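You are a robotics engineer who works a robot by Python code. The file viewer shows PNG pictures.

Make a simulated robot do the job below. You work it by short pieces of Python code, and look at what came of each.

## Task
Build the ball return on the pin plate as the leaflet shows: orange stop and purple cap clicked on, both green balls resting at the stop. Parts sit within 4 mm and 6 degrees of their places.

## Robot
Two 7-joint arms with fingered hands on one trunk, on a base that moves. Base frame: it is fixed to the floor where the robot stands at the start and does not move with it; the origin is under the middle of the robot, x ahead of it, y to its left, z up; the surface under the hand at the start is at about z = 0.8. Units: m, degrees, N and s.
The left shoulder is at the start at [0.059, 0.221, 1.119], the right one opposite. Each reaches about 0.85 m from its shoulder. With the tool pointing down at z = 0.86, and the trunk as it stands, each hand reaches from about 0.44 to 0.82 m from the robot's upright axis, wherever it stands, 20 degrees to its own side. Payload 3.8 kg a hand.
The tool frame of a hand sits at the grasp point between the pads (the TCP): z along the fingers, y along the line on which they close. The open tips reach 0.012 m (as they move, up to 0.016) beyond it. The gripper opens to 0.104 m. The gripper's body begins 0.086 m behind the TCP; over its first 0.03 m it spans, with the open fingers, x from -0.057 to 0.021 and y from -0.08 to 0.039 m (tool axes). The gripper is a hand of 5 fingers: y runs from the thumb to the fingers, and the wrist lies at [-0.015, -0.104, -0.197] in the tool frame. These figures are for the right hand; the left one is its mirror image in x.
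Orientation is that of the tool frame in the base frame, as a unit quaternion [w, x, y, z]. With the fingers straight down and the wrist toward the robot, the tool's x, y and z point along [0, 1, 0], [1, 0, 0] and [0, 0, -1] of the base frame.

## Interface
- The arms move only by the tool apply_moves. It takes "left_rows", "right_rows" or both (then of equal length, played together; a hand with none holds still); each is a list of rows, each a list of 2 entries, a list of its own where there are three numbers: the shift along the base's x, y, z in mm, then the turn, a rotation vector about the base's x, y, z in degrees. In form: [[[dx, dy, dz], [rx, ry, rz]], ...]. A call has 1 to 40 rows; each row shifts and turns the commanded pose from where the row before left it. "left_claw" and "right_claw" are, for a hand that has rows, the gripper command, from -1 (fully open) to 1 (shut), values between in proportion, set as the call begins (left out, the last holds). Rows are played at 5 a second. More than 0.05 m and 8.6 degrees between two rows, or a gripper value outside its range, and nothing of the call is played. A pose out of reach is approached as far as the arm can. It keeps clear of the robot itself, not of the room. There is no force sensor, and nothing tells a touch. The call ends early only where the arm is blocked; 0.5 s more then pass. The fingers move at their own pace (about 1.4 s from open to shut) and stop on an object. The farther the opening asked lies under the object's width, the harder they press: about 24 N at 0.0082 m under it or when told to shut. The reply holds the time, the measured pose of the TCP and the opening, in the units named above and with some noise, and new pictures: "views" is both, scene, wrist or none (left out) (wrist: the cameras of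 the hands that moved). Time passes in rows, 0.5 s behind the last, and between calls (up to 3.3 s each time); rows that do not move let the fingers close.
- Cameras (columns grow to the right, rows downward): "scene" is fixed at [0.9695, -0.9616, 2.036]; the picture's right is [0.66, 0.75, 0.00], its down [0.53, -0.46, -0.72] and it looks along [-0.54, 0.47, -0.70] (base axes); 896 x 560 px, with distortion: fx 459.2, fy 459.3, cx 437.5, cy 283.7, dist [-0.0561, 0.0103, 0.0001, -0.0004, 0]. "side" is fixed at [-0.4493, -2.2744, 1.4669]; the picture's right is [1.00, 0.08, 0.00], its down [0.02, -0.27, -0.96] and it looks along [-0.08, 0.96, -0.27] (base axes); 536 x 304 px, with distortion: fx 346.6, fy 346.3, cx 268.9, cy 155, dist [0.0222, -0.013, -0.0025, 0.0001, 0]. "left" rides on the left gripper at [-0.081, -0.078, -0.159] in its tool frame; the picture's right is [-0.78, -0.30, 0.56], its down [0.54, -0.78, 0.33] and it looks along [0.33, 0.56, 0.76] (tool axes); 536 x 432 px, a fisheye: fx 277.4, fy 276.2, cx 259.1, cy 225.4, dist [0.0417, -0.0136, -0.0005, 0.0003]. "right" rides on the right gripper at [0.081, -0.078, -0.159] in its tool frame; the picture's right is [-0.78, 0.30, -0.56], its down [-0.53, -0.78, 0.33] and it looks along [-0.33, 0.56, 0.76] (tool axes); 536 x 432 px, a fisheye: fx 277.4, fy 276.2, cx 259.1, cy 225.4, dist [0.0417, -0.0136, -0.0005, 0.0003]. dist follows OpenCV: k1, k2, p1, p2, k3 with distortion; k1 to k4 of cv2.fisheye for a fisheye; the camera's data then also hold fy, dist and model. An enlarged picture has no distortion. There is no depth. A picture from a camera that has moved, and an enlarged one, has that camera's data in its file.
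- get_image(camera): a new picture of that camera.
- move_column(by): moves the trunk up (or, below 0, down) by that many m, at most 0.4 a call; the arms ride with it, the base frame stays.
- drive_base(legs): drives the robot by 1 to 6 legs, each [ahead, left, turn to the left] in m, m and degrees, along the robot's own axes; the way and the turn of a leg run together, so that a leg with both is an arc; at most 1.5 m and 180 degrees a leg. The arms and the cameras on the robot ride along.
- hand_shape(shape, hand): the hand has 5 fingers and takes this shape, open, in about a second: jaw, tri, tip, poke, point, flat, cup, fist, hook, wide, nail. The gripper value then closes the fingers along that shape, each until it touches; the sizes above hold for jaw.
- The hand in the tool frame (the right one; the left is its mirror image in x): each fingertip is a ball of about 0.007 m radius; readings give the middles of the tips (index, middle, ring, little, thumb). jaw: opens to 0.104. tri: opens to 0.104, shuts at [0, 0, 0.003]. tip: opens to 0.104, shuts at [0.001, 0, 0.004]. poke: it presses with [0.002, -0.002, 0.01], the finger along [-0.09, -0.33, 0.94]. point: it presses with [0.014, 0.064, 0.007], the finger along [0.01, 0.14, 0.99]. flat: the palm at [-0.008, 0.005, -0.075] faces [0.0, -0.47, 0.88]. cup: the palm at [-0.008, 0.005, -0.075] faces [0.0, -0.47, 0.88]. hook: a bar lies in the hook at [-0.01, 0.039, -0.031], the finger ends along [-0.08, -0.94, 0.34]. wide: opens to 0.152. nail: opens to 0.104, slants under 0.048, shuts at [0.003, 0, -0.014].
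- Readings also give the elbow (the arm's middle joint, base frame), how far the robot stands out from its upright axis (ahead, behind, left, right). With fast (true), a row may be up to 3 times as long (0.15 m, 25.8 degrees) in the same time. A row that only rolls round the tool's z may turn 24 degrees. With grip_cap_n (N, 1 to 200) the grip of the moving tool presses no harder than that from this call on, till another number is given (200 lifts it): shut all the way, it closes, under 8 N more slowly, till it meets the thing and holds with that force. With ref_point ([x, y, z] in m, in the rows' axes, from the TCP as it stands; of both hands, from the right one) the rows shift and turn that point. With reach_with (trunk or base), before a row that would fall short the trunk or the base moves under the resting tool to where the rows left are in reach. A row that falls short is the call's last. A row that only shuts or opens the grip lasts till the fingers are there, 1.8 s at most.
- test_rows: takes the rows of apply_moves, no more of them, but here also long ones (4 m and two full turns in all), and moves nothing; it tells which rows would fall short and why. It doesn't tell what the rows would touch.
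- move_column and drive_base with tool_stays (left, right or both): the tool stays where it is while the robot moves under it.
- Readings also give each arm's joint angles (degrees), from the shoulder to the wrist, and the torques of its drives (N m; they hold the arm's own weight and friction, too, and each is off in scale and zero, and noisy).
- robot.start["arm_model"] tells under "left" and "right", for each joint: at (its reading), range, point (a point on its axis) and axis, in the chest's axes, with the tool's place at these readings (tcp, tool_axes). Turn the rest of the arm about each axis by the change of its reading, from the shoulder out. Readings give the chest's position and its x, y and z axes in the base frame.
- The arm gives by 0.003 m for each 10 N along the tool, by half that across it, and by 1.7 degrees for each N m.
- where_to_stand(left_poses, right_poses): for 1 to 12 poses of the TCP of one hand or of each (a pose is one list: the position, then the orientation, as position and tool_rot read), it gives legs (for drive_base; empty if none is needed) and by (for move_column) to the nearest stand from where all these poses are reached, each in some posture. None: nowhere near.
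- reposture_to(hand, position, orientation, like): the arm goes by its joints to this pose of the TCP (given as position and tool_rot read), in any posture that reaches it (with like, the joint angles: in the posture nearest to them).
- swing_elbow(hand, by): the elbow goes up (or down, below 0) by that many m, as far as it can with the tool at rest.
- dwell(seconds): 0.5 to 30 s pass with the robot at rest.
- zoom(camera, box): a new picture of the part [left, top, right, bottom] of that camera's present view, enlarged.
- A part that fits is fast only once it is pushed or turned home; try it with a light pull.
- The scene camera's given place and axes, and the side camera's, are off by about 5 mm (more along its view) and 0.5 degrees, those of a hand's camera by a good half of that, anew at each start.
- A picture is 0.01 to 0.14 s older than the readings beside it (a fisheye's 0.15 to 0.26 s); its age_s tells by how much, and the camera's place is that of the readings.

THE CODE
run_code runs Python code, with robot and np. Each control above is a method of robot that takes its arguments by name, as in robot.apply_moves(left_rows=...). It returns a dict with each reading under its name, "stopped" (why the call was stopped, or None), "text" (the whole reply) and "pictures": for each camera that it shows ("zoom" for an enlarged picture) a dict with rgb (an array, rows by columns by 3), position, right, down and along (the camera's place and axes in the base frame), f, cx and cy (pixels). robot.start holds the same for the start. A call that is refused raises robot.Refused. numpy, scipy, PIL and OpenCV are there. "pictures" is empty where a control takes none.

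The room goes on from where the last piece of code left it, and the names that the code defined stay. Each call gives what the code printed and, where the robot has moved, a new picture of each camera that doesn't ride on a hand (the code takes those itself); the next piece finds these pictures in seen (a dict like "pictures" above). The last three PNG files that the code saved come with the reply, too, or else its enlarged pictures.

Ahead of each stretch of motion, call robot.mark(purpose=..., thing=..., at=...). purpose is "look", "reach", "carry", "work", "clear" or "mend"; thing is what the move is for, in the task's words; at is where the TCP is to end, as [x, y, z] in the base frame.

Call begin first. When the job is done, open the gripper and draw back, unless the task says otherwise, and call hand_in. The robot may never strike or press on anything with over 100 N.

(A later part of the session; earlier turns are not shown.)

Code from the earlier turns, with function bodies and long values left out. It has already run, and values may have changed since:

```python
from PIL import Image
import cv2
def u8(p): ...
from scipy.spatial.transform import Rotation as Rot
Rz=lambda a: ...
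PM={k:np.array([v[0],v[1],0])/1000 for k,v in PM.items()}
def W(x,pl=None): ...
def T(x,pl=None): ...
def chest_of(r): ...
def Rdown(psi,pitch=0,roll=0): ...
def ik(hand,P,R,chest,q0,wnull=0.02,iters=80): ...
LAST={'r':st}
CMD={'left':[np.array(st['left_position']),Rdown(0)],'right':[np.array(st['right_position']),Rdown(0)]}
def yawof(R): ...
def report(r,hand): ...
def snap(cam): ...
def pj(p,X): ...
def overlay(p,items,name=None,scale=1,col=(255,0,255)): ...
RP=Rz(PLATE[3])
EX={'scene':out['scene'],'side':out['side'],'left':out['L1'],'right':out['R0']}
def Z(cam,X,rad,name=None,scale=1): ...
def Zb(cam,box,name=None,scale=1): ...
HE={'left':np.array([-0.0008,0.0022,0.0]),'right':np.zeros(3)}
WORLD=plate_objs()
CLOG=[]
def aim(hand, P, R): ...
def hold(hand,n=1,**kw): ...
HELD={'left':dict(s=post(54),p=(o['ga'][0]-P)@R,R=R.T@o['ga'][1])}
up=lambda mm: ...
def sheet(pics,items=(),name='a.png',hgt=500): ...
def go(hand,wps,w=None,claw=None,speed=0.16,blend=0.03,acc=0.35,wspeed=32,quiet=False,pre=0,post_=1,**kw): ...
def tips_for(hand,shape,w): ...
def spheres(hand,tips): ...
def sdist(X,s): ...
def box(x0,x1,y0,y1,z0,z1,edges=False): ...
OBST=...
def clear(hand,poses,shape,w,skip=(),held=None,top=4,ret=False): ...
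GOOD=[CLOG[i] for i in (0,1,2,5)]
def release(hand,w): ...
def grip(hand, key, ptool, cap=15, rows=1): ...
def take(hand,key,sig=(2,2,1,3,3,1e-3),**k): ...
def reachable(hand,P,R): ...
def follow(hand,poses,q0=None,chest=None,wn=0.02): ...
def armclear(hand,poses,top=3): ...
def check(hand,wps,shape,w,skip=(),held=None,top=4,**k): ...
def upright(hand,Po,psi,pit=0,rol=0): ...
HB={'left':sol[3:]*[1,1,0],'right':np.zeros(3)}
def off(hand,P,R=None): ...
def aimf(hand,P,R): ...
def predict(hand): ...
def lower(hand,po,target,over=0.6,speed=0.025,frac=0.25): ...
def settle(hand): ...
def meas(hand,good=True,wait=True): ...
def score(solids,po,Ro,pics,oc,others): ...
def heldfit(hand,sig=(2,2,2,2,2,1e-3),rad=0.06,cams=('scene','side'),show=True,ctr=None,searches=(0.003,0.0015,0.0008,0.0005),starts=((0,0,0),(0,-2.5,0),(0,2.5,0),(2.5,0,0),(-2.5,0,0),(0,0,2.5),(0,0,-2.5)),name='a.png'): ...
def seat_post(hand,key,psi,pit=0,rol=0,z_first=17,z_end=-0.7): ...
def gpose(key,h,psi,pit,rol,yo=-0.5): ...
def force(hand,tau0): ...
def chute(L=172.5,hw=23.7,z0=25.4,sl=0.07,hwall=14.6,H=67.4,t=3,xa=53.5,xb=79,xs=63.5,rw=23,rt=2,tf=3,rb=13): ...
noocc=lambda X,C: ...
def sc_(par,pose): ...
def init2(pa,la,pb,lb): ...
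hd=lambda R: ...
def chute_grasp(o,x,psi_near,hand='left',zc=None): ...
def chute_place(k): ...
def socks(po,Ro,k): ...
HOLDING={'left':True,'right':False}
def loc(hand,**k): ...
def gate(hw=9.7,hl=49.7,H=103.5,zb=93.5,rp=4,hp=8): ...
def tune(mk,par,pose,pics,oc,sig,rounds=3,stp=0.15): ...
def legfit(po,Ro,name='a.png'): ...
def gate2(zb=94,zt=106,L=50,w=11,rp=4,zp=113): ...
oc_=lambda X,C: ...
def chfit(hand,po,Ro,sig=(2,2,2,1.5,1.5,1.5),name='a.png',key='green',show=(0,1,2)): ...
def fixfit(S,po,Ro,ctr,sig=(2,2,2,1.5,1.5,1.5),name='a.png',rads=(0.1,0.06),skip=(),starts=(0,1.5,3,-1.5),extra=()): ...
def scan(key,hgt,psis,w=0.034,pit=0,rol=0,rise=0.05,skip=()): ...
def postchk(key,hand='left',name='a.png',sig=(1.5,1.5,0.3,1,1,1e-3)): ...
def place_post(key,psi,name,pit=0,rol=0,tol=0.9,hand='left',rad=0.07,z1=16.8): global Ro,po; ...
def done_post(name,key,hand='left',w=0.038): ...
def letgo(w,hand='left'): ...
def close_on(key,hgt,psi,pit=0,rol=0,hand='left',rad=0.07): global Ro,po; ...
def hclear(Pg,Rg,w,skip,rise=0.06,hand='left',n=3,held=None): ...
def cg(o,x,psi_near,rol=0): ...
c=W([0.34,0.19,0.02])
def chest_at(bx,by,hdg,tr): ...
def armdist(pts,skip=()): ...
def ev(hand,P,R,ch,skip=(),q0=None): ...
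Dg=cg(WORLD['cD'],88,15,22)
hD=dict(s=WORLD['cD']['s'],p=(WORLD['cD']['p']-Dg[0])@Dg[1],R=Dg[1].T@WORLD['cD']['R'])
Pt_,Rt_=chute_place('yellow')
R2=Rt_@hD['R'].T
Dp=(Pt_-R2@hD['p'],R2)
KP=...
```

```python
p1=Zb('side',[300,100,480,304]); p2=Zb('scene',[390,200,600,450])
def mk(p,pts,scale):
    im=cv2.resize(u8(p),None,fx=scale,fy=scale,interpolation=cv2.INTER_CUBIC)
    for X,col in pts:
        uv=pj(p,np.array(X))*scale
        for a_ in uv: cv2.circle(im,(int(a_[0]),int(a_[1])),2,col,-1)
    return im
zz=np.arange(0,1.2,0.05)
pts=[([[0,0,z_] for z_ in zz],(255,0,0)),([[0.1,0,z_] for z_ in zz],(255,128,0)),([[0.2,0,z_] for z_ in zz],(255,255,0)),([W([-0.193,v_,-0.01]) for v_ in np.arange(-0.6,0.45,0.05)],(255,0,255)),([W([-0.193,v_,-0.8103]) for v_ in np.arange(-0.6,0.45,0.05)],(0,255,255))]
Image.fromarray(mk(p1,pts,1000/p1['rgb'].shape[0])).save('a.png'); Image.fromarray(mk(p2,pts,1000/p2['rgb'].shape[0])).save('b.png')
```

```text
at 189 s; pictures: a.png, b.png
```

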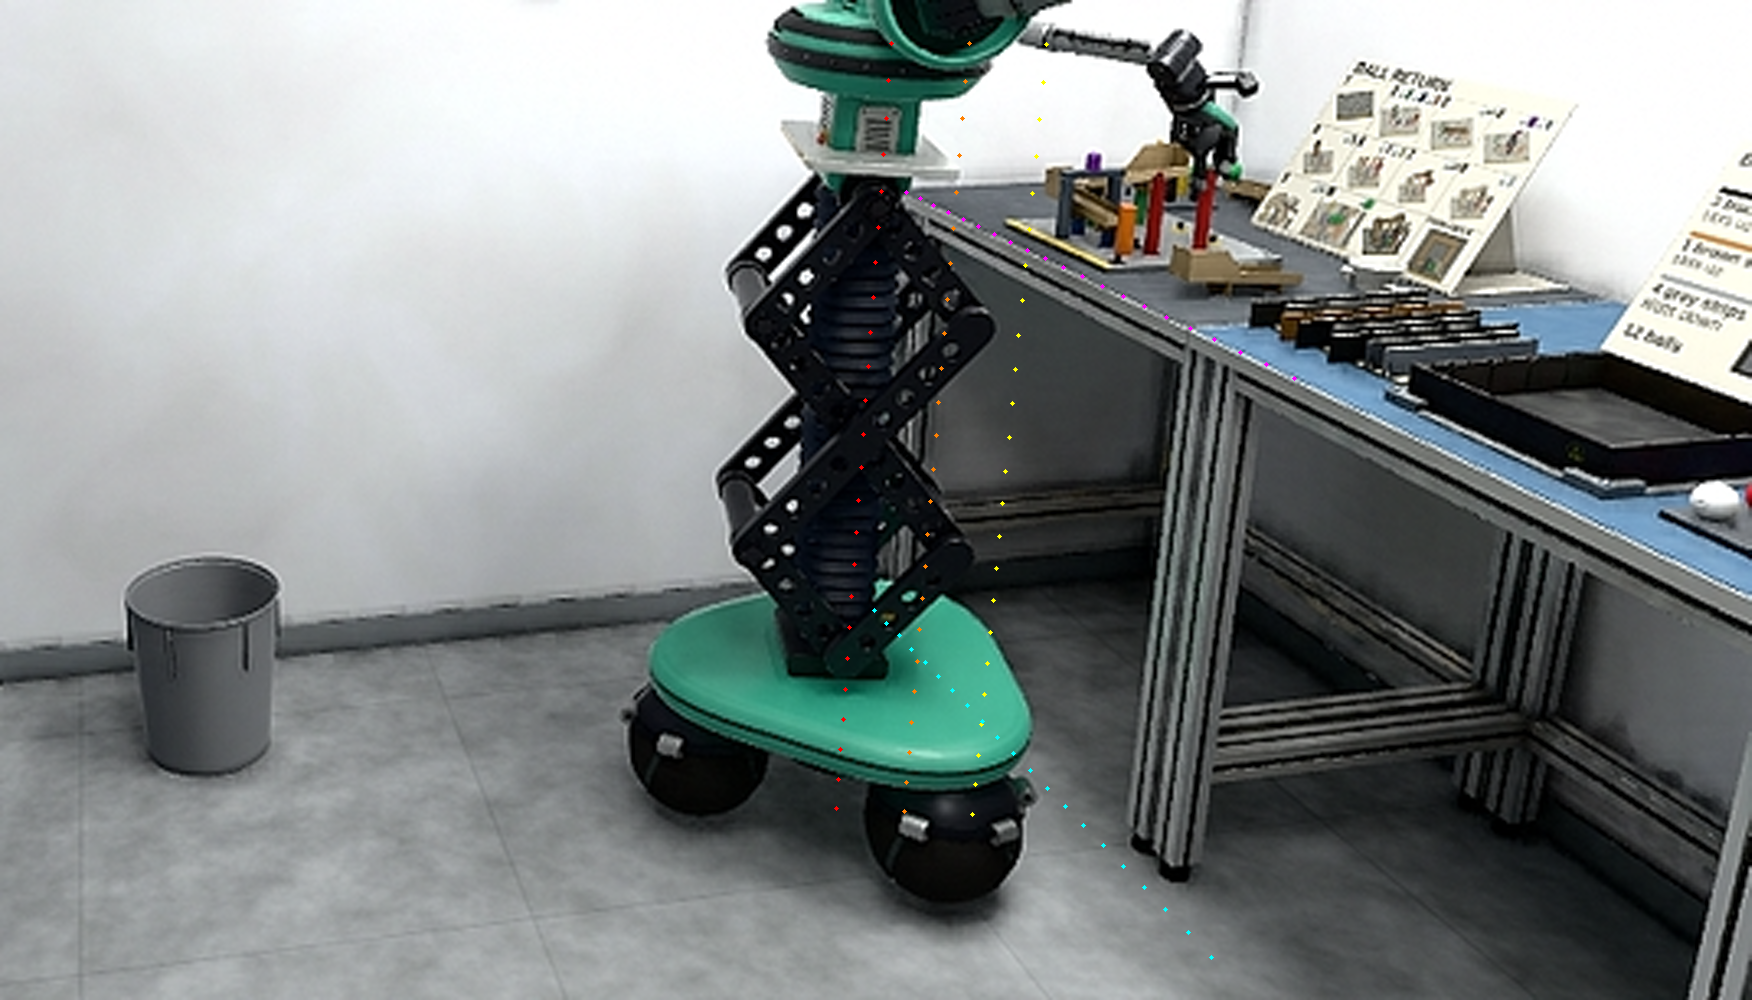

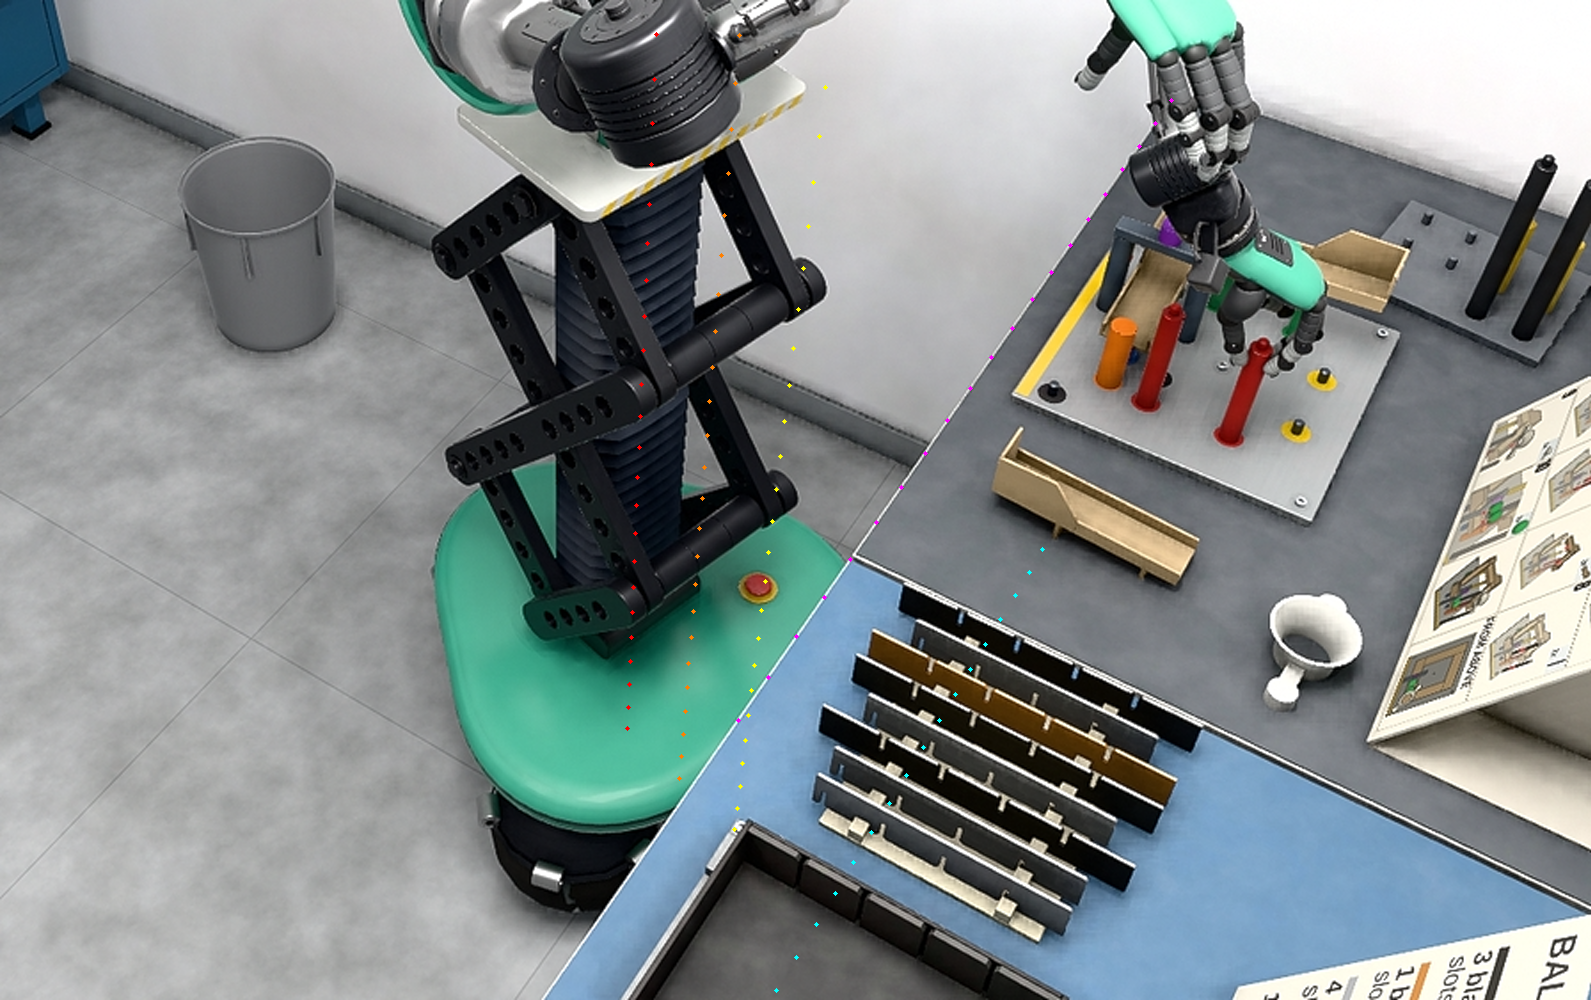

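```python
Cg=cg(WORLD['cC'],88,-75,0); Pt_,Rt_=chute_place('red'); hC=dict(s=WORLD['cC']['s'],p=(WORLD['cC']['p']-Cg[0])@Cg[1],R=Cg[1].T@WORLD['cC']['R']); R2=Rt_@hC['R'].T; Cp=(Pt_-R2@hC['p'],R2)
KP2={k:KP[k] for k in ('ya','yb','y1','D','Dp','Dhi')}; KP2['y2']=(W([0.085,0.035,0.075]),Rdown(15,0,-10)); KP2['Dup']=(Dg[0]+up(120),Dg[1]); KP2['C']=Cg; KP2['Cp']=Cp; KP2['Chi']=(Cp[0]+up(40),Cp[1])
for st in [(0.11,0.05,0,0.12),(0.11,0.08,0,0.12),(0.10,0.06,-5,0.12)]:
    ch=chest_at(*st); print(st,'axis T',(T(np.array([st[0],st[1],0.8]))*1000).round()[:2])
    for k,(P_,R_) in KP2.items(): print('    ',k,ev('left',P_,R_,ch,skip=('ya','yb') if k[0]!='y' else (),q0=[10,70,0,100,110,-60,-60] if k[0]=='C' else None))
```

```text
(0.11, 0.05, 0, 0.12) axis T [-413. -170.]
     ya ok q4 90 q6 -39 m53 (51, 'wall')
     yb ok q4 61 q6 -43 m59 (70, 'ka')
     y1 ok q4 123 q6 -72 m20 (80, 'CAP')
     D ok q4 22 q6 -38 m20 (18, 'kb')
     Dp ok q4 120 q6 -96 m18 (124, 'R2')
     Dhi ok q4 125 q6 -103 m11 (130, 'wall')
     y2 ok q4 120 q6 -43 m23 (53, 'wall')
     Dup ok q4 50 q6 -58 m48 (95, 'kb')
     C ok q4 103 q6 -61 m40 (25, 'CAP')
     Cp ok q4 125 q6 -64 m18 (83, 'wall')
     Chi ok q4 126 q6 -67 m17 (80, 'wall')
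(0.11, 0.08, 0, 0.12) axis T [-405. -141.]
     ya ok q4 95 q6 -42 m48 (22, 'wall')
     yb ok q4 69 q6 -40 m67 (52, 'wall')
     y1 ok q4 123 q6 -76 m20 (80, 'CAP')
     D ok q4 35 q6 -44 m33 (18, 'kb')
     Dp ok q4 119 q6 -100 m14 (124, 'R2')
     Dhi ok q4 124 q6 -105 m9 (122, 'wall')
     y2 ok q4 123 q6 -49 m20 (31, 'wall')
     Dup ok q4 56 q6 -62 m52 (95, 'kb')
     C ok q4 101 q6 -61 m42 (22, 'CAP')
     Cp ok q4 126 q6 -66 m17 (69, 'wall')
     Chi ok q4 128 q6 -69 m15 (67, 'wall')
(0.1, 0.06, -5, 0.12) axis T [-420. -158.]
     ya ok q4 93 q6 -34 m50 (51, 'wall')
     yb ok q4 65 q6 -36 m63 (70, 'ka')
     y1 ok q4 125 q6 -72 m18 (80, 'CAP')
     D ok q4 34 q6 -42 m32 (18, 'kb')
     Dp ok q4 122 q6 -97 m17 (124, 'R2')
     Dhi ok q4 127 q6 -104 m10 (126, 'wall')
     y2 ok q4 123 q6 -39 m20 (53, 'wall')
     Dup ok q4 56 q6 -60 m54 (95, 'kb')
     C ok q4 104 q6 -59 m39 (28, 'CAP')
     Cp ok q4 127 q6 -58 m16 (70, 'wall')
     Chi ok q4 129 q6 -61 m14 (67, 'wall')
at 189 s; pictures: none, as the robot has not moved
```

```python
print(HE,HB,EX)
for c_ in GOOD[-14:]: print((T(c_[1])*1000).round(),round(yawof(c_[2])),((c_[1]-c_[3])*1000).round(1),((c_[1]-c_[5])*1000).round(1))
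```

```text
{'left': array([-0.0008,  0.0022,  0.    ]), 'right': array([0., 0., 0.])} {'left': array([ 0.0013,  0.0031, -0.    ]), 'right': array([0., 0., 0.])} {'scene': array([ 0.0011,  0.0003, -0.0003, -0.0001,  0.0007,  0.0002]), 'side': array([ 0.0003, -0.0023,  0.0025, -0.0003,  0.0011,  0.0001]), 'left': array([-0.0019,  0.    ,  0.0003, -0.0016, -0.0016, -0.0013]), 'right': array([-0.0006, -0.0011, -0.0002, -0.0021,  0.001 , -0.0003])}
[-83.  19. 165.] -76 [ 3.5 -4.6 -0.8] [ 4.4 -4.5 -0.3]
[-85.  20. 116.] -74 [ 2.9 -3.  -1. ] [ 3.9 -3.7 -1.7]
[-86.  19. 118.] -75 [ 1.9 -2.3  1.4] [ 2.2 -2.1  0.3]
[171. 110.  27.] 72 [0.3 0.1 2.5] [-0.   0.2  0.2]
[-86.  20. 135.] 31 [ 0.9 -0.6  2.2] [ 1.3 -0.9 -0.5]
[-84.  23. 129.] 31 [ 1.  -0.6  2.2] [ 2.4  0.7 -0.1]
[  5. 324.  38.] 16 [0.9 0.1 0.4] [ 1.8  0.2 -1.7]
[ 26.  81. 109.] 105 [-1.6 -0.3  1.2] [-0.5 -0.6  0.1]
[101. 275. 106.] 80 [-0.5 -0.3  0.1] [ 0.  -0.2  0.1]
[-42. -87. 125.] 35 [2.  0.  2.4] [ 1.  -0.3  0.1]
[-45. -85. 121.] 35 [0.8 0.4 1.9] [1.1 0.4 0.3]
[147. 269. 107.] 55 [ 1.4 -0.8  1.7] [0.8 0.2 0.1]
[ 35. -86. 123.] 40 [ 0.7 -0.4  1.5] [1.2 0.4 1.2]
[ 36. -85. 120.] 40 [ 1.4 -0.6  1.7] [2.2 0.3 0.9]
at 189 s; pictures: none, as the robot has not moved
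```

```python
def drive(legs,**k):
    b0=np.array(LAST['r']['robot x, y, heading']); r=robot.drive_base(legs=legs,**k); b1=np.array(r['robot x, y, heading'])
    Rd=Rz(np.radians(b1[2]-b0[2]))
    for h_ in CMD: CMD[h_]=[np.r_[b1[:2],0]+Rd@(CMD[h_][0]-np.r_[b0[:2],0]),Rd@CMD[h_][1]]
    LAST['r']=r; print('base',b0,'->',b1,r['stopped']); report(r,'left'); return r
Pc,Rc=CMD['left']
letgo(0.038); robot.mark(purpose='clear',thing='red post',at=(Pc+up(75)).tolist())
r=go('left',[(Pc+up(75),Rc)],speed=0.14,post_=0)
THING='yellow post'; robot.mark(purpose='reach',thing=THING,at=KP['ya'][0].tolist())
r=drive([[0.10,0.06,-5]])
robot.dwell(seconds=0.5); snap('right'); EX['right']=np.zeros(6)
P,R=loc('left',sig=(8,8,3,.3,.3,.6),searches=(0.008,0.004,0.002,0.001,0.0005))
c=W([0.085,-0.045,0.0]); p=Z('left',c,0.12); Image.fromarray(overlay(p,[(o_['s'],o_['p'],o_['R']) for o_ in WORLD.values()],None,2)).save('a.png')
```

```text
t 192.5 stopped None | P [0.518  0.2497 0.9881] T [ 32.9 -84.3 177.8] yaw 39.9 | meas-cmd mm [-0.6 -0.7  2.8] deg [-0.19 -0.35 -0.11] | grip 0.0382
  q [62.3, 50.9, -64.8, 109.2, 33.1, -98.0, 87.4] tau [12.8, 1.72, 7.63, 2.97, -0.77, 0.08, 0.0] elbowT [-220.  171.  342.] chest [-0.0159, -0.001, 1.2489]
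base [-0.0019  0.0015 -0.1   ] -> [ 0.1028  0.0577 -5.1   ] None
t 194.4 stopped None | P [0.6426 0.2591 0.9858] T [ 155.6 -107.9  175.5] yaw 34.8 | meas-cmd mm [-0.5 -1.2  0.5] deg [-0.12 -0.13 -0.24] | grip 0.0382
  q [62.3, 50.9, -64.8, 109.2, 33.0, -98.0, 87.4] tau [13.18, 2.48, 7.7, 2.47, -0.71, 0.08, -0.07] elbowT [-76. 169. 343.] chest [0.0897, 0.0575, 1.2468]
loc left T [ 154.89 -107.96  177.36] true-cmd [-1.09 -1.44  2.35] [-0.26 -0.24 -0.04] true-read [-0.63 -0.22  1.82] step [-2.3  -0.98  1.06] [-0.17 -0.12 -0.02] 3 tiles
at 195 s; pictures: scene, side, a.png
```

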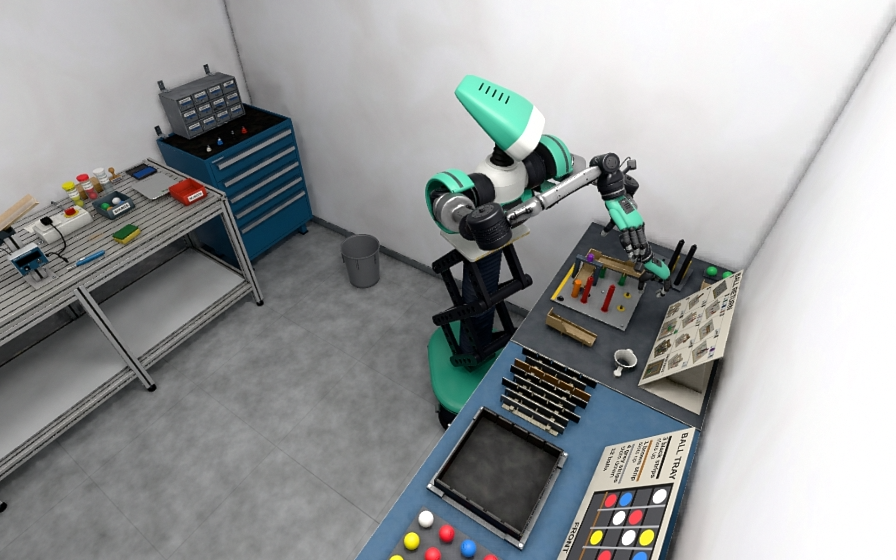

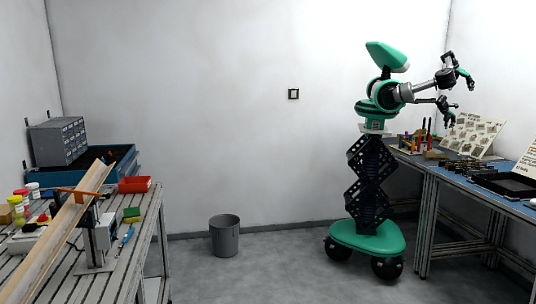

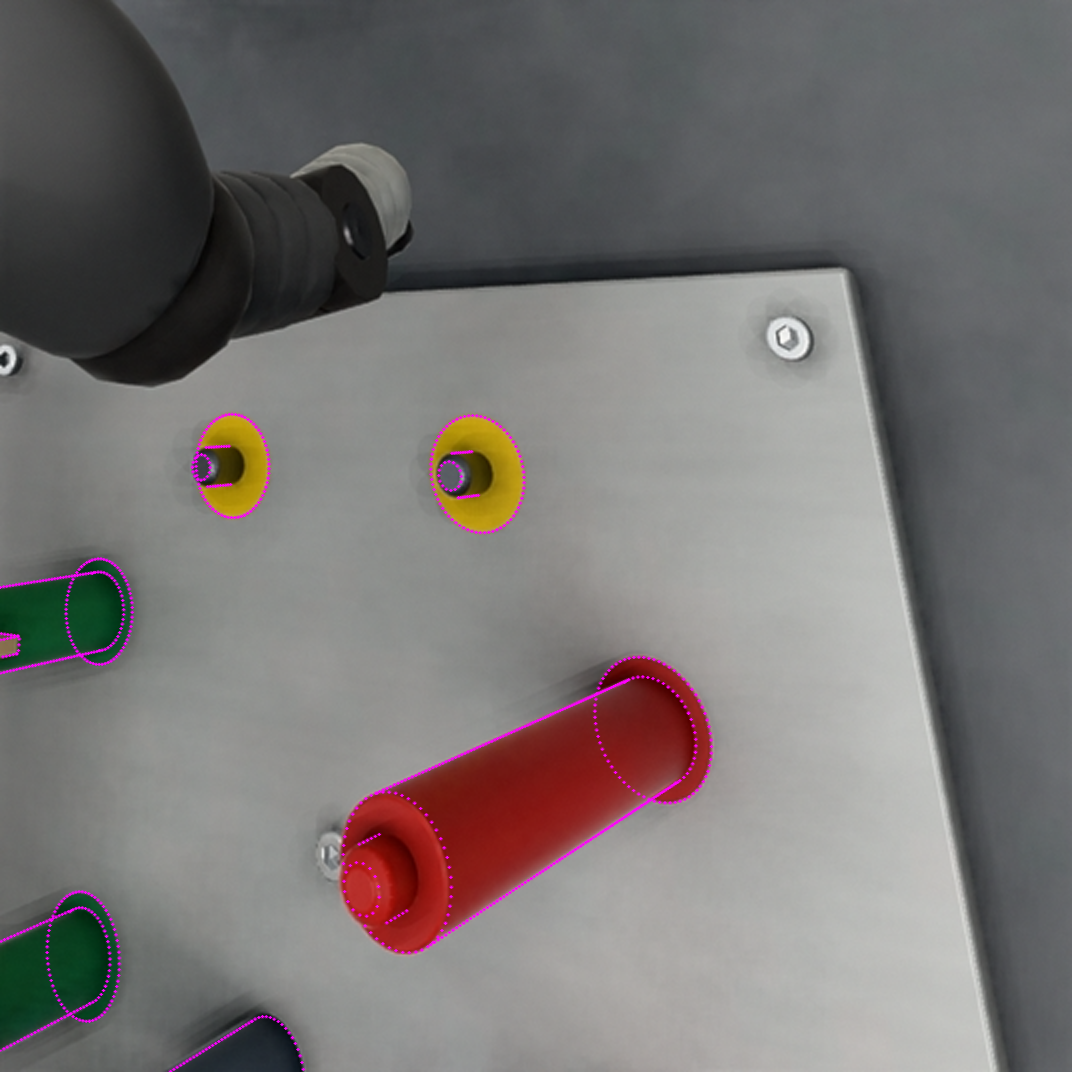

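```python
CMD['left'][0]=CMD['left'][0]+np.array([-0.0022,-0.0009,0]); c_=list(CLOG[-1]); c_[3]=CMD['left'][0].copy(); CLOG[-1]=tuple(c_); GOOD.append(CLOG[-1])
Pg,Rg=gpose('ya',72,58,0,-16,yo=-1.2); ag=aimf('left',Pg,Rg)
wps=[(W([0.105,0.12,0.175]),Rdown(45,0,-8)),(W([0.135,0.275,0.15]),Rdown(52,0,-16)),(ag[0]+up(45)+RP@[-0.004,0.003,0],ag[1]),(ag[0]+up(1),ag[1])]
ok=check('left',wps,'tri',0.036,blend=0.035,top=8)
```

```text
clear: hand-ya 6.0 @1.00 [0, -25, 2]; hand-yb 8.8 @1.00 [-14, 33, -10]; hand-ka 10.9 @0.65 [-14, 33, -10]; hand-CG 38.0 @0.52 [0, -25, 2]; hand-kb 52.4 @1.00 [0, -25, 2]; hand-rpin_a 52.7 @1.00 [9, 25, 4]; hand-rpin_b 60.8 @1.00 [9, 25, 4]; hand-rack 61.8 @1.00 [9, 25, 4]
arm: [(38, 'wall'), (77, 'ka'), (118, 'kb')] end q [ 52.  94. -81.  93.  45. -36. 100.] elbowT [-206.  308.  432.] max err 0.0000 min margin 16
18 rows: every row is in reach
at 195 s; pictures: scene, side
```

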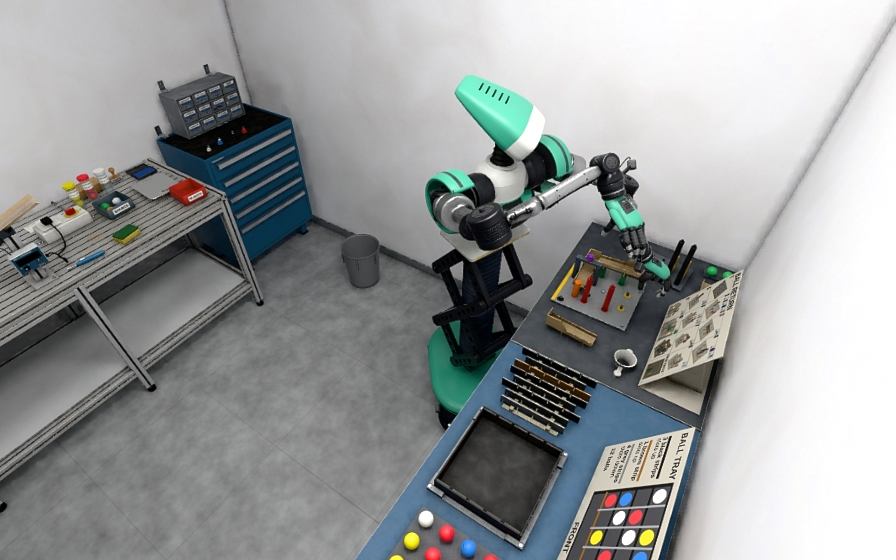

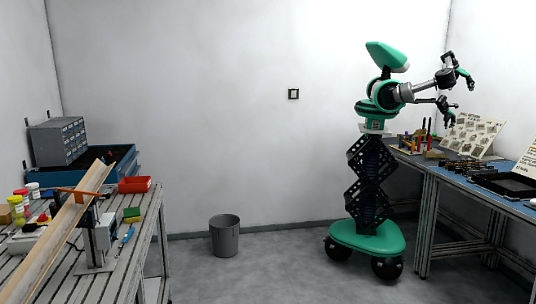

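```python
wps=[(W([0.09,0.12,0.175]),Rdown(45,0,-8)),(W([0.118,0.28,0.15]),Rdown(52,0,-16)),(ag[0]+up(50)+RP@[-0.004,0.004,0],ag[1]),(ag[0]+up(16),ag[1])]
ok=check('left',wps,'tri',0.036,blend=0.035,top=8)
r=go('left',wps,w=0.036,blend=0.035,speed=0.16,post_=0); P,R=meas('left'); oo=postchk('ya')
```

```text
clear: hand-ya 6.8 @1.00 [0, -25, 2]; hand-yb 10.7 @1.00 [-9, 25, 3]; hand-ka 15.4 @1.00 [-5, -34, -16]; hand-CG 38.2 @0.52 [0, -25, 2]; hand-kb 52.4 @1.00 [0, -25, 2]; hand-rpin_a 66.7 @1.00 [9, 25, 4]; hand-rpin_b 73.4 @1.00 [9, 25, 4]; hand-rack 76.8 @1.00 [9, 25, 4]
arm: [(38, 'wall'), (85, 'ka'), (125, 'kb')] end q [ 53.  95. -80.  94.  47. -38.  98.] elbowT [-212.  310.  438.] max err 0.0000 min margin 13
19 rows: every row is in reach
t 199.1 stopped None | P [0.5783 0.6282 0.9011] T [190.4 265.1  90.8] yaw 58.0 | meas-cmd mm [-0.2 -0.5  0.5] deg [ 0.08 -0.33 -0.02] | grip 0.0356
  q [44.9, 95.5, -72.3, 94.3, 46.5, -36.7, 99.2] tau [6.13, 10.42, 7.04, -0.28, -0.52, 0.27, -0.02] elbowT [-211.  310.  441.] chest [0.0865, 0.0566, 1.2466]
loc left T [190.44 264.69  90.73] true-cmd [ 0.   -0.95  0.36] [-0.09 -0.23  0.11] true-read [ 0.37 -0.21 -0.21] step [-0.02 -0.86 -0.62] [ 0.07 -0.13  0.21] 4 tiles
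ya T [190.33 263.92  -0.02] d [-0.02 -0.5  -0.02] [-0.39 -0.    0.  ] sd [0.07 0.15 0.19] [0.12 0.07 0.  ] {'left': '145/146', 'scene': '67/75', 'side': '2/7'}
post axis at tips in tool [ 0.63 -0.1   2.82] height 87.9
at 200 s; pictures: scene, side, a.png
```

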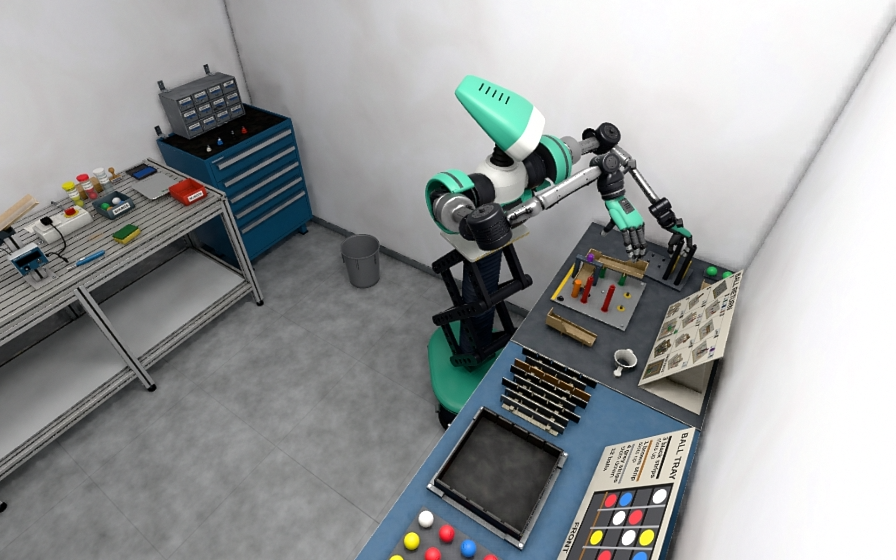

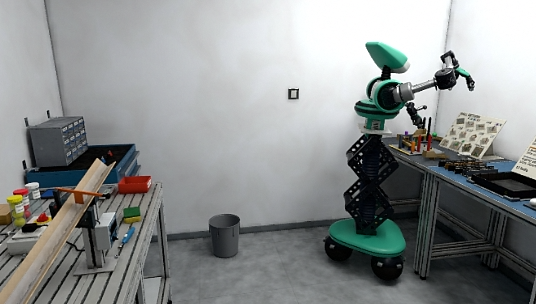

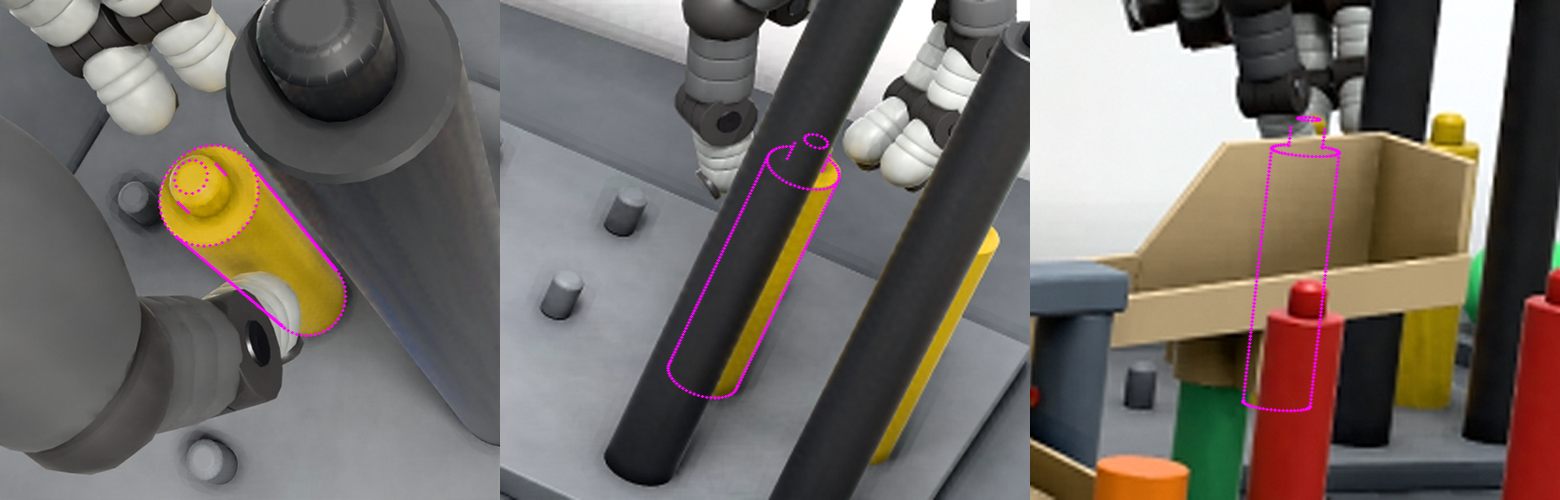

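```python
mid=oo[0]+oo[1]@[0,0,0.05]; WORLD['ya']['p']=np.r_[mid[:2],WORLD['ya']['p'][2]]
Pg,Rg=gpose('ya',71.5,58,0,-16,yo=-1.2); ag=aim('left',Pg,Rg)
r=go('left',[ag],speed=0.05,post_=0)
r=hold('left',1,claw=1,grip_cap_n=15); robot.dwell(seconds=1.0)
po,Ro=take('left','ya',rad=0.06); HOLDING['left']=True; print(LAST['r']['left_fingertips'])
Pc,Rc=CMD['left']
ah=aimf('left',*upright('left',W(PM['y1'])+up(20),40,0,-16))
wps=[(Pc+up(50),Rc),(W([0.115,0.26,0.18]),Rdown(52,0,-16)),(W([0.085,0.13,0.225]),Rdown(46,0,-16)),(W([0.088,0.03,0.215]),Rdown(42,0,-16)),(ah[0]+up(55),ah[1]),ah]
ok=check('left',wps,'tri',0.016,held=HELD['left'],blend=0.035,top=8)
```

```text
t 200.6 stopped None | P [0.5777 0.6302 0.8854] T [190.3 267.2  75.1] yaw 58.0 | meas-cmd mm [-0.8  0.4  1.1] deg [ 0.02 -0.4   0.13] | grip 0.0356
  q [44.0, 93.9, -73.2, 92.5, 44.4, -35.3, 101.2] tau [6.52, 9.72, 7.12, -0.8, -0.51, 0.34, -0.06] elbowT [-205.  305.  435.] chest [0.0864, 0.0566, 1.2466]
t 202.1 stopped None | P [0.5779 0.6305 0.885 ] T [190.6 267.5  74.7] yaw 57.9 | meas-cmd mm [-0.6  0.7  0.7] deg [ 0.18 -0.33  0.03] | grip 0.0116
  q [44.0, 93.8, -73.2, 92.4, 44.3, -35.3, 101.2] tau [6.44, 9.65, 7.26, -0.51, -0.54, 0.28, 0.01] elbowT [-207.  306.  433.] chest [0.0865, 0.0566, 1.2466]
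loc left T [190.62 265.94  74.75] true-cmd [-0.18 -0.73  0.73] [ 0.15 -0.34  0.34] true-read [ 0.42 -1.45  0.01] step [ 0.08 -0.87 -0.04] [ 0.24 -0.12  0.25] 4 tiles
held T [190.5  263.67  -0.07] d [0.02 0.15 0.  ] [ 0.1  -0.02  0.  ] sd [0.08 0.27 0.29] [0.2  0.08 0.  ] {'left': '114/131', 'scene': '52/55'}
held in tool [19.06 -1.97 72.36] tilt(T) [-0.8   0.63] yawT -15.21 score 162/188
[[-0.0093, 0.0091, 0.0039], [0.0094, 0.011, 0.0039], [0.0254, -0.0072, -0.0565], [0.0365, -0.0077, -0.0623], [0.0002, -0.0167, 0.0031]]
clear: part-rack -0.9 @0.00 [28, 0, 70]; part-pin_y1 5.7 @1.00 [11, 3, 75]; hand-yb 8.9 @0.00 [-14, 22, -10]; part-table 9.1 @0.00 [28, 0, 70]; part-plate 18.8 @1.00 [11, 3, 75]; hand-ka 18.8 @0.00 [-5, -26, -16]; part-CG 19.5 @0.68 [21, 8, 72]; hand-R1 21.5 @1.00 [-5, -26, -16]
arm: [(42, 'wall'), (77, 'ka'), (105, 'CAP')] end q [ 41.  74. -65. 127.  24. -74. 113.] elbowT [-156.  268.  360.] max err 0.0000 min margin 8
20 rows: every row is in reach
at 203 s; pictures: scene, side, a.png
```

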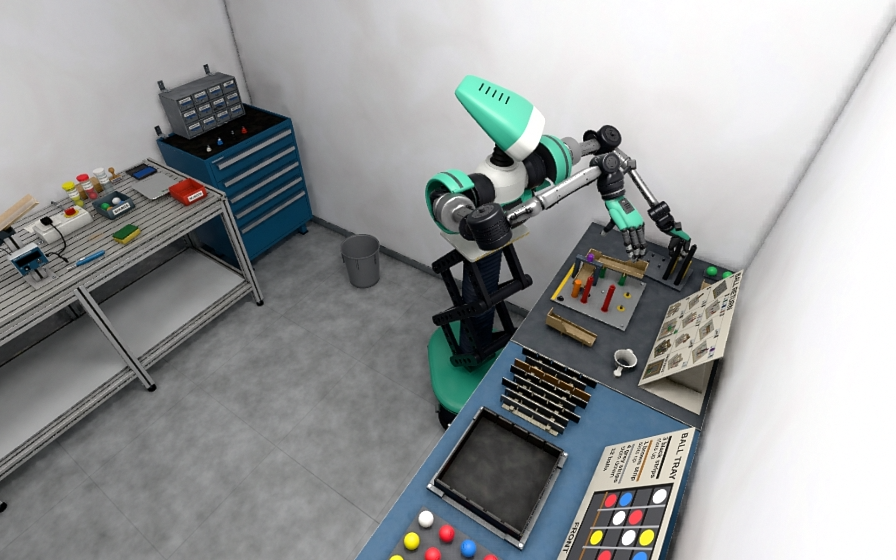

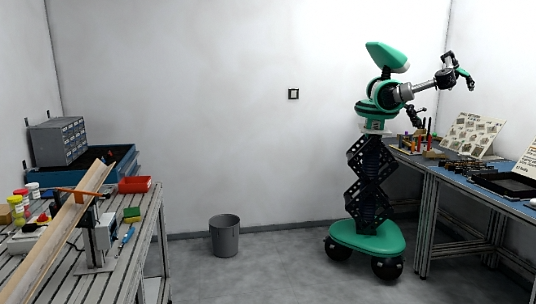

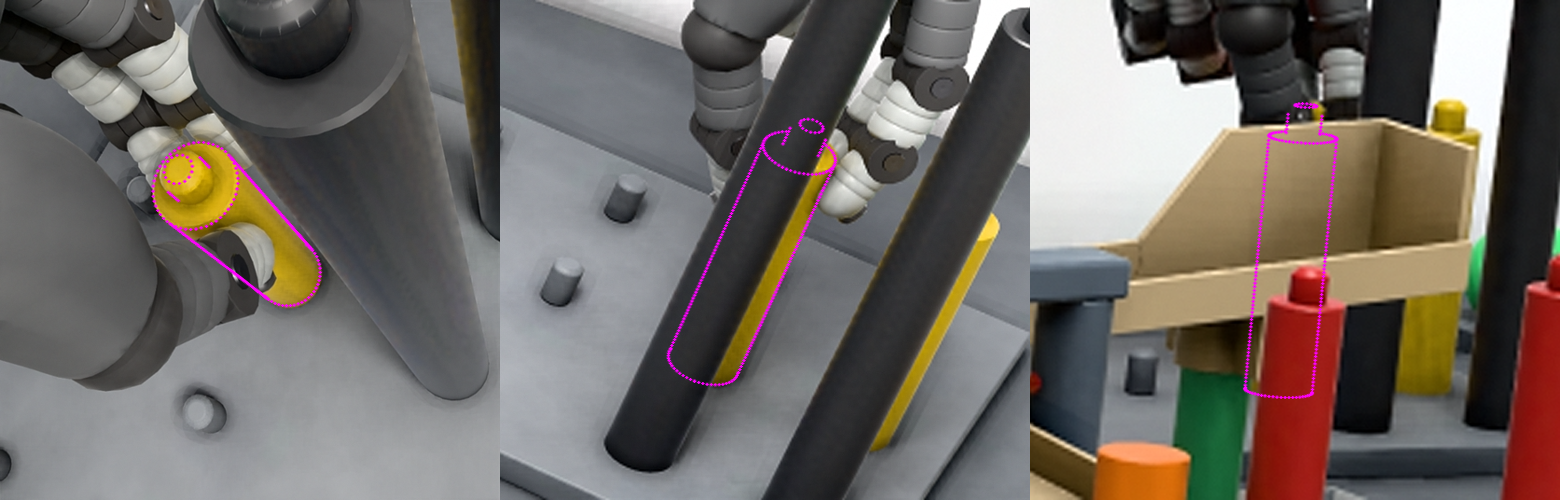

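```python
for psi in (15,25,40,75,90): print(psi,hclear(*upright('left',W(PM['y1']),psi,0,-16),0.038,('pin_y1',)),ev('left',*upright('left',W(PM['y1'])+up(60),psi,0,-16),chest_of(LAST['r']),q0=LAST['r']['left_joint angles']))
psi=20
ah=aimf('left',*upright('left',W(PM['y1'])+up(20),psi,0,-16))
wps=[(Pc+up(50),Rc),(W([0.115,0.26,0.18]),Rdown(52,0,-16)),(W([0.095,0.13,0.228]),Rdown(40,0,-16)),(W([0.095,0.03,0.215]),Rdown(28,0,-16)),(ah[0]+up(55),ah[1]),ah]
ok=check('left',wps,'tri',0.016,held=HELD['left'],blend=0.035,top=8)
```

```text
15 [('R1', 24.0), ('CG', 30.9), ('plate', 61.4)] ok q4 128 q6 -51 m15 (67, 'wall')
25 [('R1', 19.0), ('CG', 28.2), ('plate', 61.4)] ok q4 130 q6 -61 m13 (73, 'wall')
40 [('R1', 13.4), ('CG', 31.1), ('plate', 61.4)] ok q4 130 q6 -76 m13 (87, 'wall')
75 [('R1', 5.1), ('CG', 45.0), ('R2', 56.6)] ok q4 123 q6 -106 m8 (143, 'wall')
90 [('R1', 9.7), ('CG', 45.6), ('GATE', 51.6)] ok q4 117 q6 -112 m2 (149, 'R2')
clear: part-rack -0.9 @0.00 [28, 0, 70]; part-pin_y1 5.1 @1.00 [13, 6, 74]; hand-yb 8.9 @0.00 [-14, 22, -10]; part-table 9.1 @0.00 [28, 0, 70]; part-CG 18.2 @0.68 [27, 4, 70]; part-plate 18.8 @1.00 [11, 3, 75]; hand-ka 18.8 @0.00 [-5, -26, -16]; part-yb 26.2 @0.01 [11, 3, 75]
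arm: [(42, 'wall'), (77, 'ka'), (102, 'CAP')] end q [ 40.  82. -64. 126.  29. -53.  95.] elbowT [-174.  286.  388.] max err 0.0000 min margin 11
20 rows: every row is in reach
at 203 s; pictures: scene, side
```

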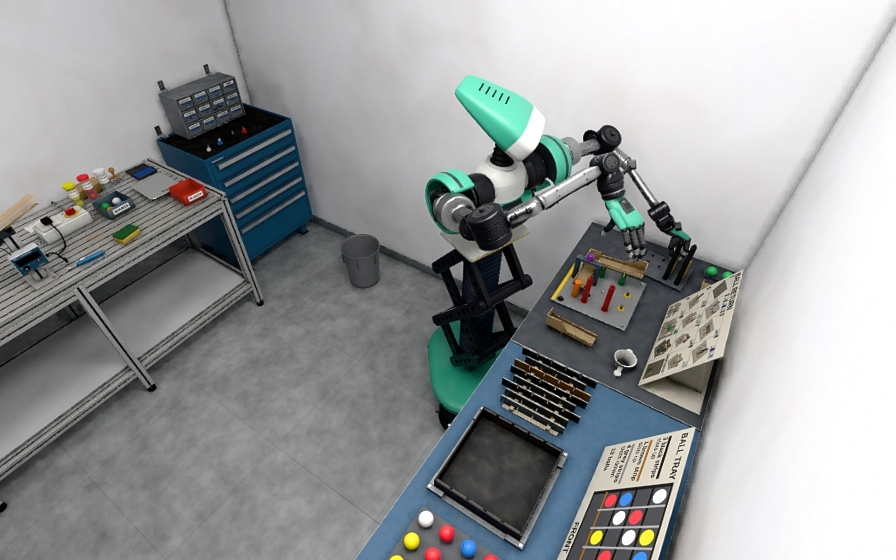

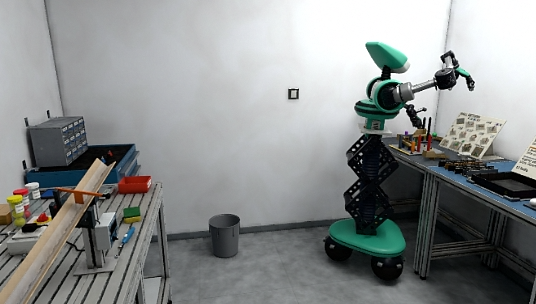

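```python
ah=aimf('left',*upright('left',W(PM['y1'])+up(22),psi,0,-16)); wps[-2:]=[(ah[0]+up(55),ah[1]),ah]
robot.mark(purpose='carry',thing=THING,at=(ah[0]-up(22)).tolist())
r=go('left',wps,blend=0.035,speed=0.15,post_=0)
P,R=meas('left')
po,Ro=heldfit('left',rad=0.06,name='c.png',sig=(3,3,2,3,3,1e-3)); d=(po-W(PM['y1']))@RP*1000; print('foot off',d.round(2))
```

```text
t 207.6 stopped None | P [0.5582 0.3024 0.9071] T [ 85.5 -44.   96.8] yaw 19.7 | meas-cmd mm [ 0.5 -0.6  1.2] deg [-0.4  -0.24 -0.29] | grip 0.0095
  q [37.6, 82.2, -61.5, 126.9, 29.2, -53.0, 94.5] tau [7.93, 7.0, 7.29, 2.72, -0.68, 0.26, 0.0] elbowT [-177.  286.  390.] chest [0.0879, 0.0565, 1.247]
loc left T [ 86.64 -44.86  97.1 ] true-cmd [ 1.82 -1.12  1.47] [-0.24 -0.29 -0.08] true-read [ 1.35 -0.75 -0.24] step [-0.26  0.07 -0.17] [-0.15 -0.13 -0.05] 4 tiles
held T [ 83.65 -47.91  23.64] d [-0.01 -0.01 -0.01] [-0.01 -0.01  0.  ] sd [0.08 0.12 0.13] [0.12 0.08 0.  ] {'left': '109/130', 'scene': '110/133', 'side': '37/101'}
held in tool [16.49 -3.44 71.63] tilt(T) [0.62 2.11] yawT -53.47 score 269/380
foot off [-1.35 -2.91 23.64]
at 208 s; pictures: scene, side, c.png
```

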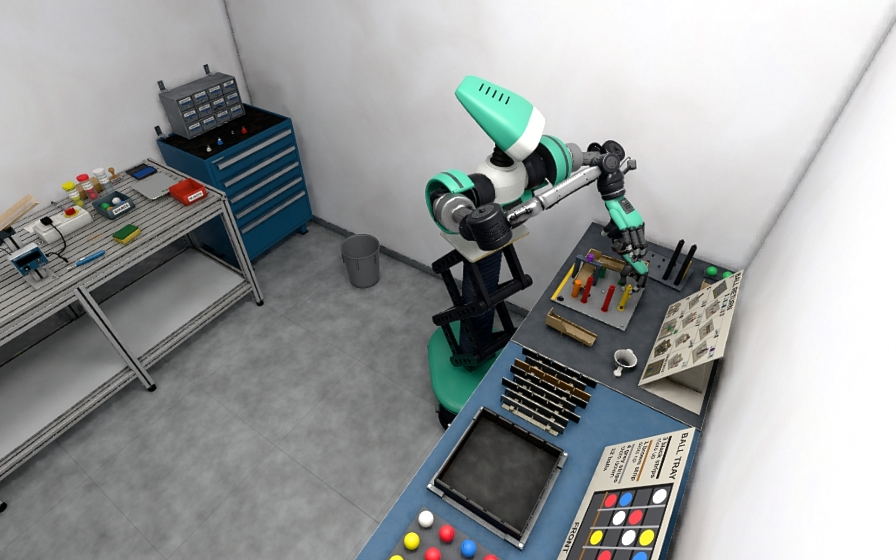

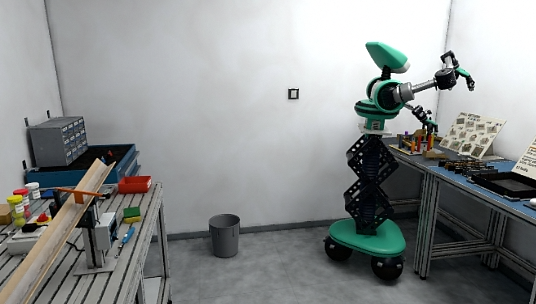

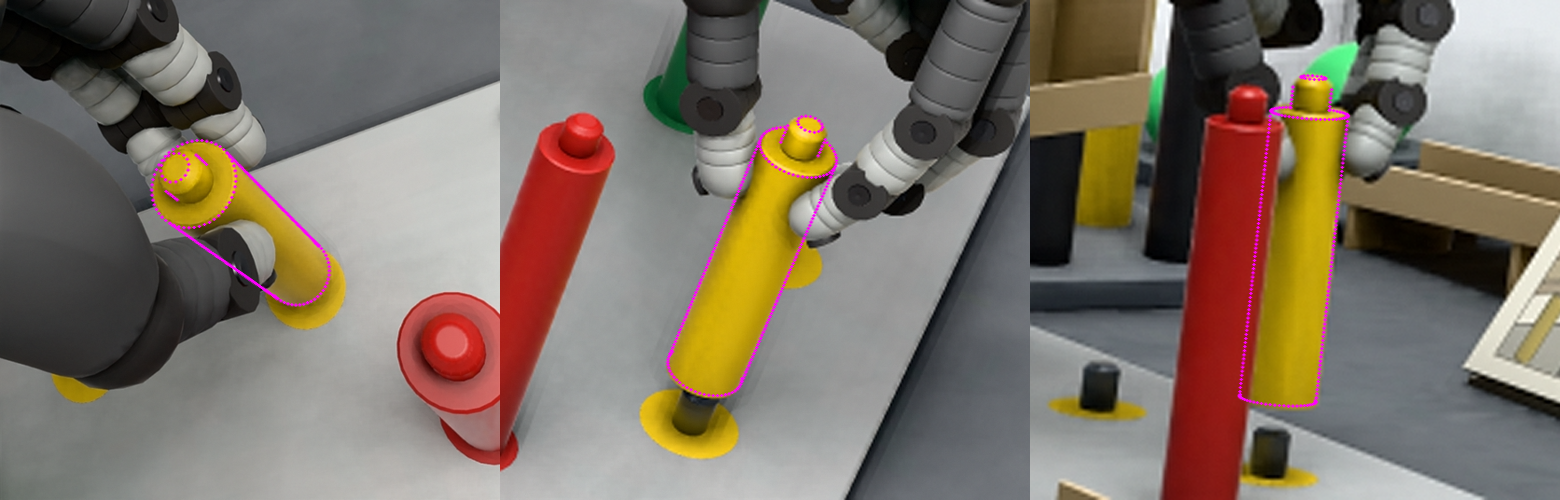

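```python
place_post('y1',20,'Y1',rol=-16,rad=0.06)
```

```text
t 209.0 stopped None | P [0.5587 0.3026 0.9005] T [ 86.  -43.9  90.2] yaw 19.9 | meas-cmd mm [ 0.5 -0.7  1.4] deg [-0.33 -0.35 -0.11] | grip 0.0095
  q [37.3, 80.5, -61.9, 126.6, 26.8, -55.6, 94.4] tau [7.88, 7.13, 6.91, 3.03, -0.75, 0.25, 0.0] elbowT [-175.  284.  382.] chest [0.0879, 0.0565, 1.247]
loc left T [ 87.18 -44.43  91.08] true-cmd [ 1.74 -0.91  2.19] [-0.33 -0.48 -0.08] true-read [ 1.36 -0.19  0.84] step [-0.11  0.67  0.58] [-0.1 -0.2  0. ] 4 tiles
held T [ 85.12 -45.11  16.82] d [ 0.01  0.   -0.  ] [ 0.   -0.01 -0.  ] sd [0.07 0.12 0.14] [0.12 0.08 0.  ] {'left': '117/130', 'scene': '113/132', 'side': '21/97'}
held in tool [16.5  -3.54 72.34] tilt(T) [-0.06  0.39] yawT -53.44 score 254/381
foot off [ 0.12 -0.11 16.82]
t 211.0 stopped None | P [0.5589 0.3024 0.8849] T [ 86.2 -44.2  74.6] yaw 19.8 | meas-cmd mm [ 0.8 -1.   3.4] deg [-0.2  -0.59 -0.24] | grip 0.0091
  q [38.8, 79.3, -66.0, 124.6, 23.8, -54.1, 96.3] tau [5.95, 6.16, 5.15, 1.79, -0.17, -0.06, -0.23] elbowT [-168.  280.  379.] chest [0.0874, 0.0559, 1.2472]
loc left T [ 87.46 -44.37  74.94] true-cmd [ 2.14 -0.86  3.68] [-0.34 -0.62 -0.1 ] true-read [1.42 0.14 0.3 ] step [-0.02  0.71  0.95] [-0.06 -0.22 -0.03] 3 tiles
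force [0.4 0.1 5.1]
held T [ 84.98 -45.46   0.91] d [-0.   -0.    0.05] [ 0.01 -0.01  0.  ] sd [0.07 0.1  0.13] [0.1  0.08 0.  ] {'left': '119/128', 'scene': '116/142', 'side': '23/88'}
held in tool [16.17 -4.14 72.18] tilt(T) [0.07 0.42] yawT -53.46 score 281/372
seated off [-0.02 -0.46  0.91]
at 211 s; pictures: scene, side, b.png, a.png
```

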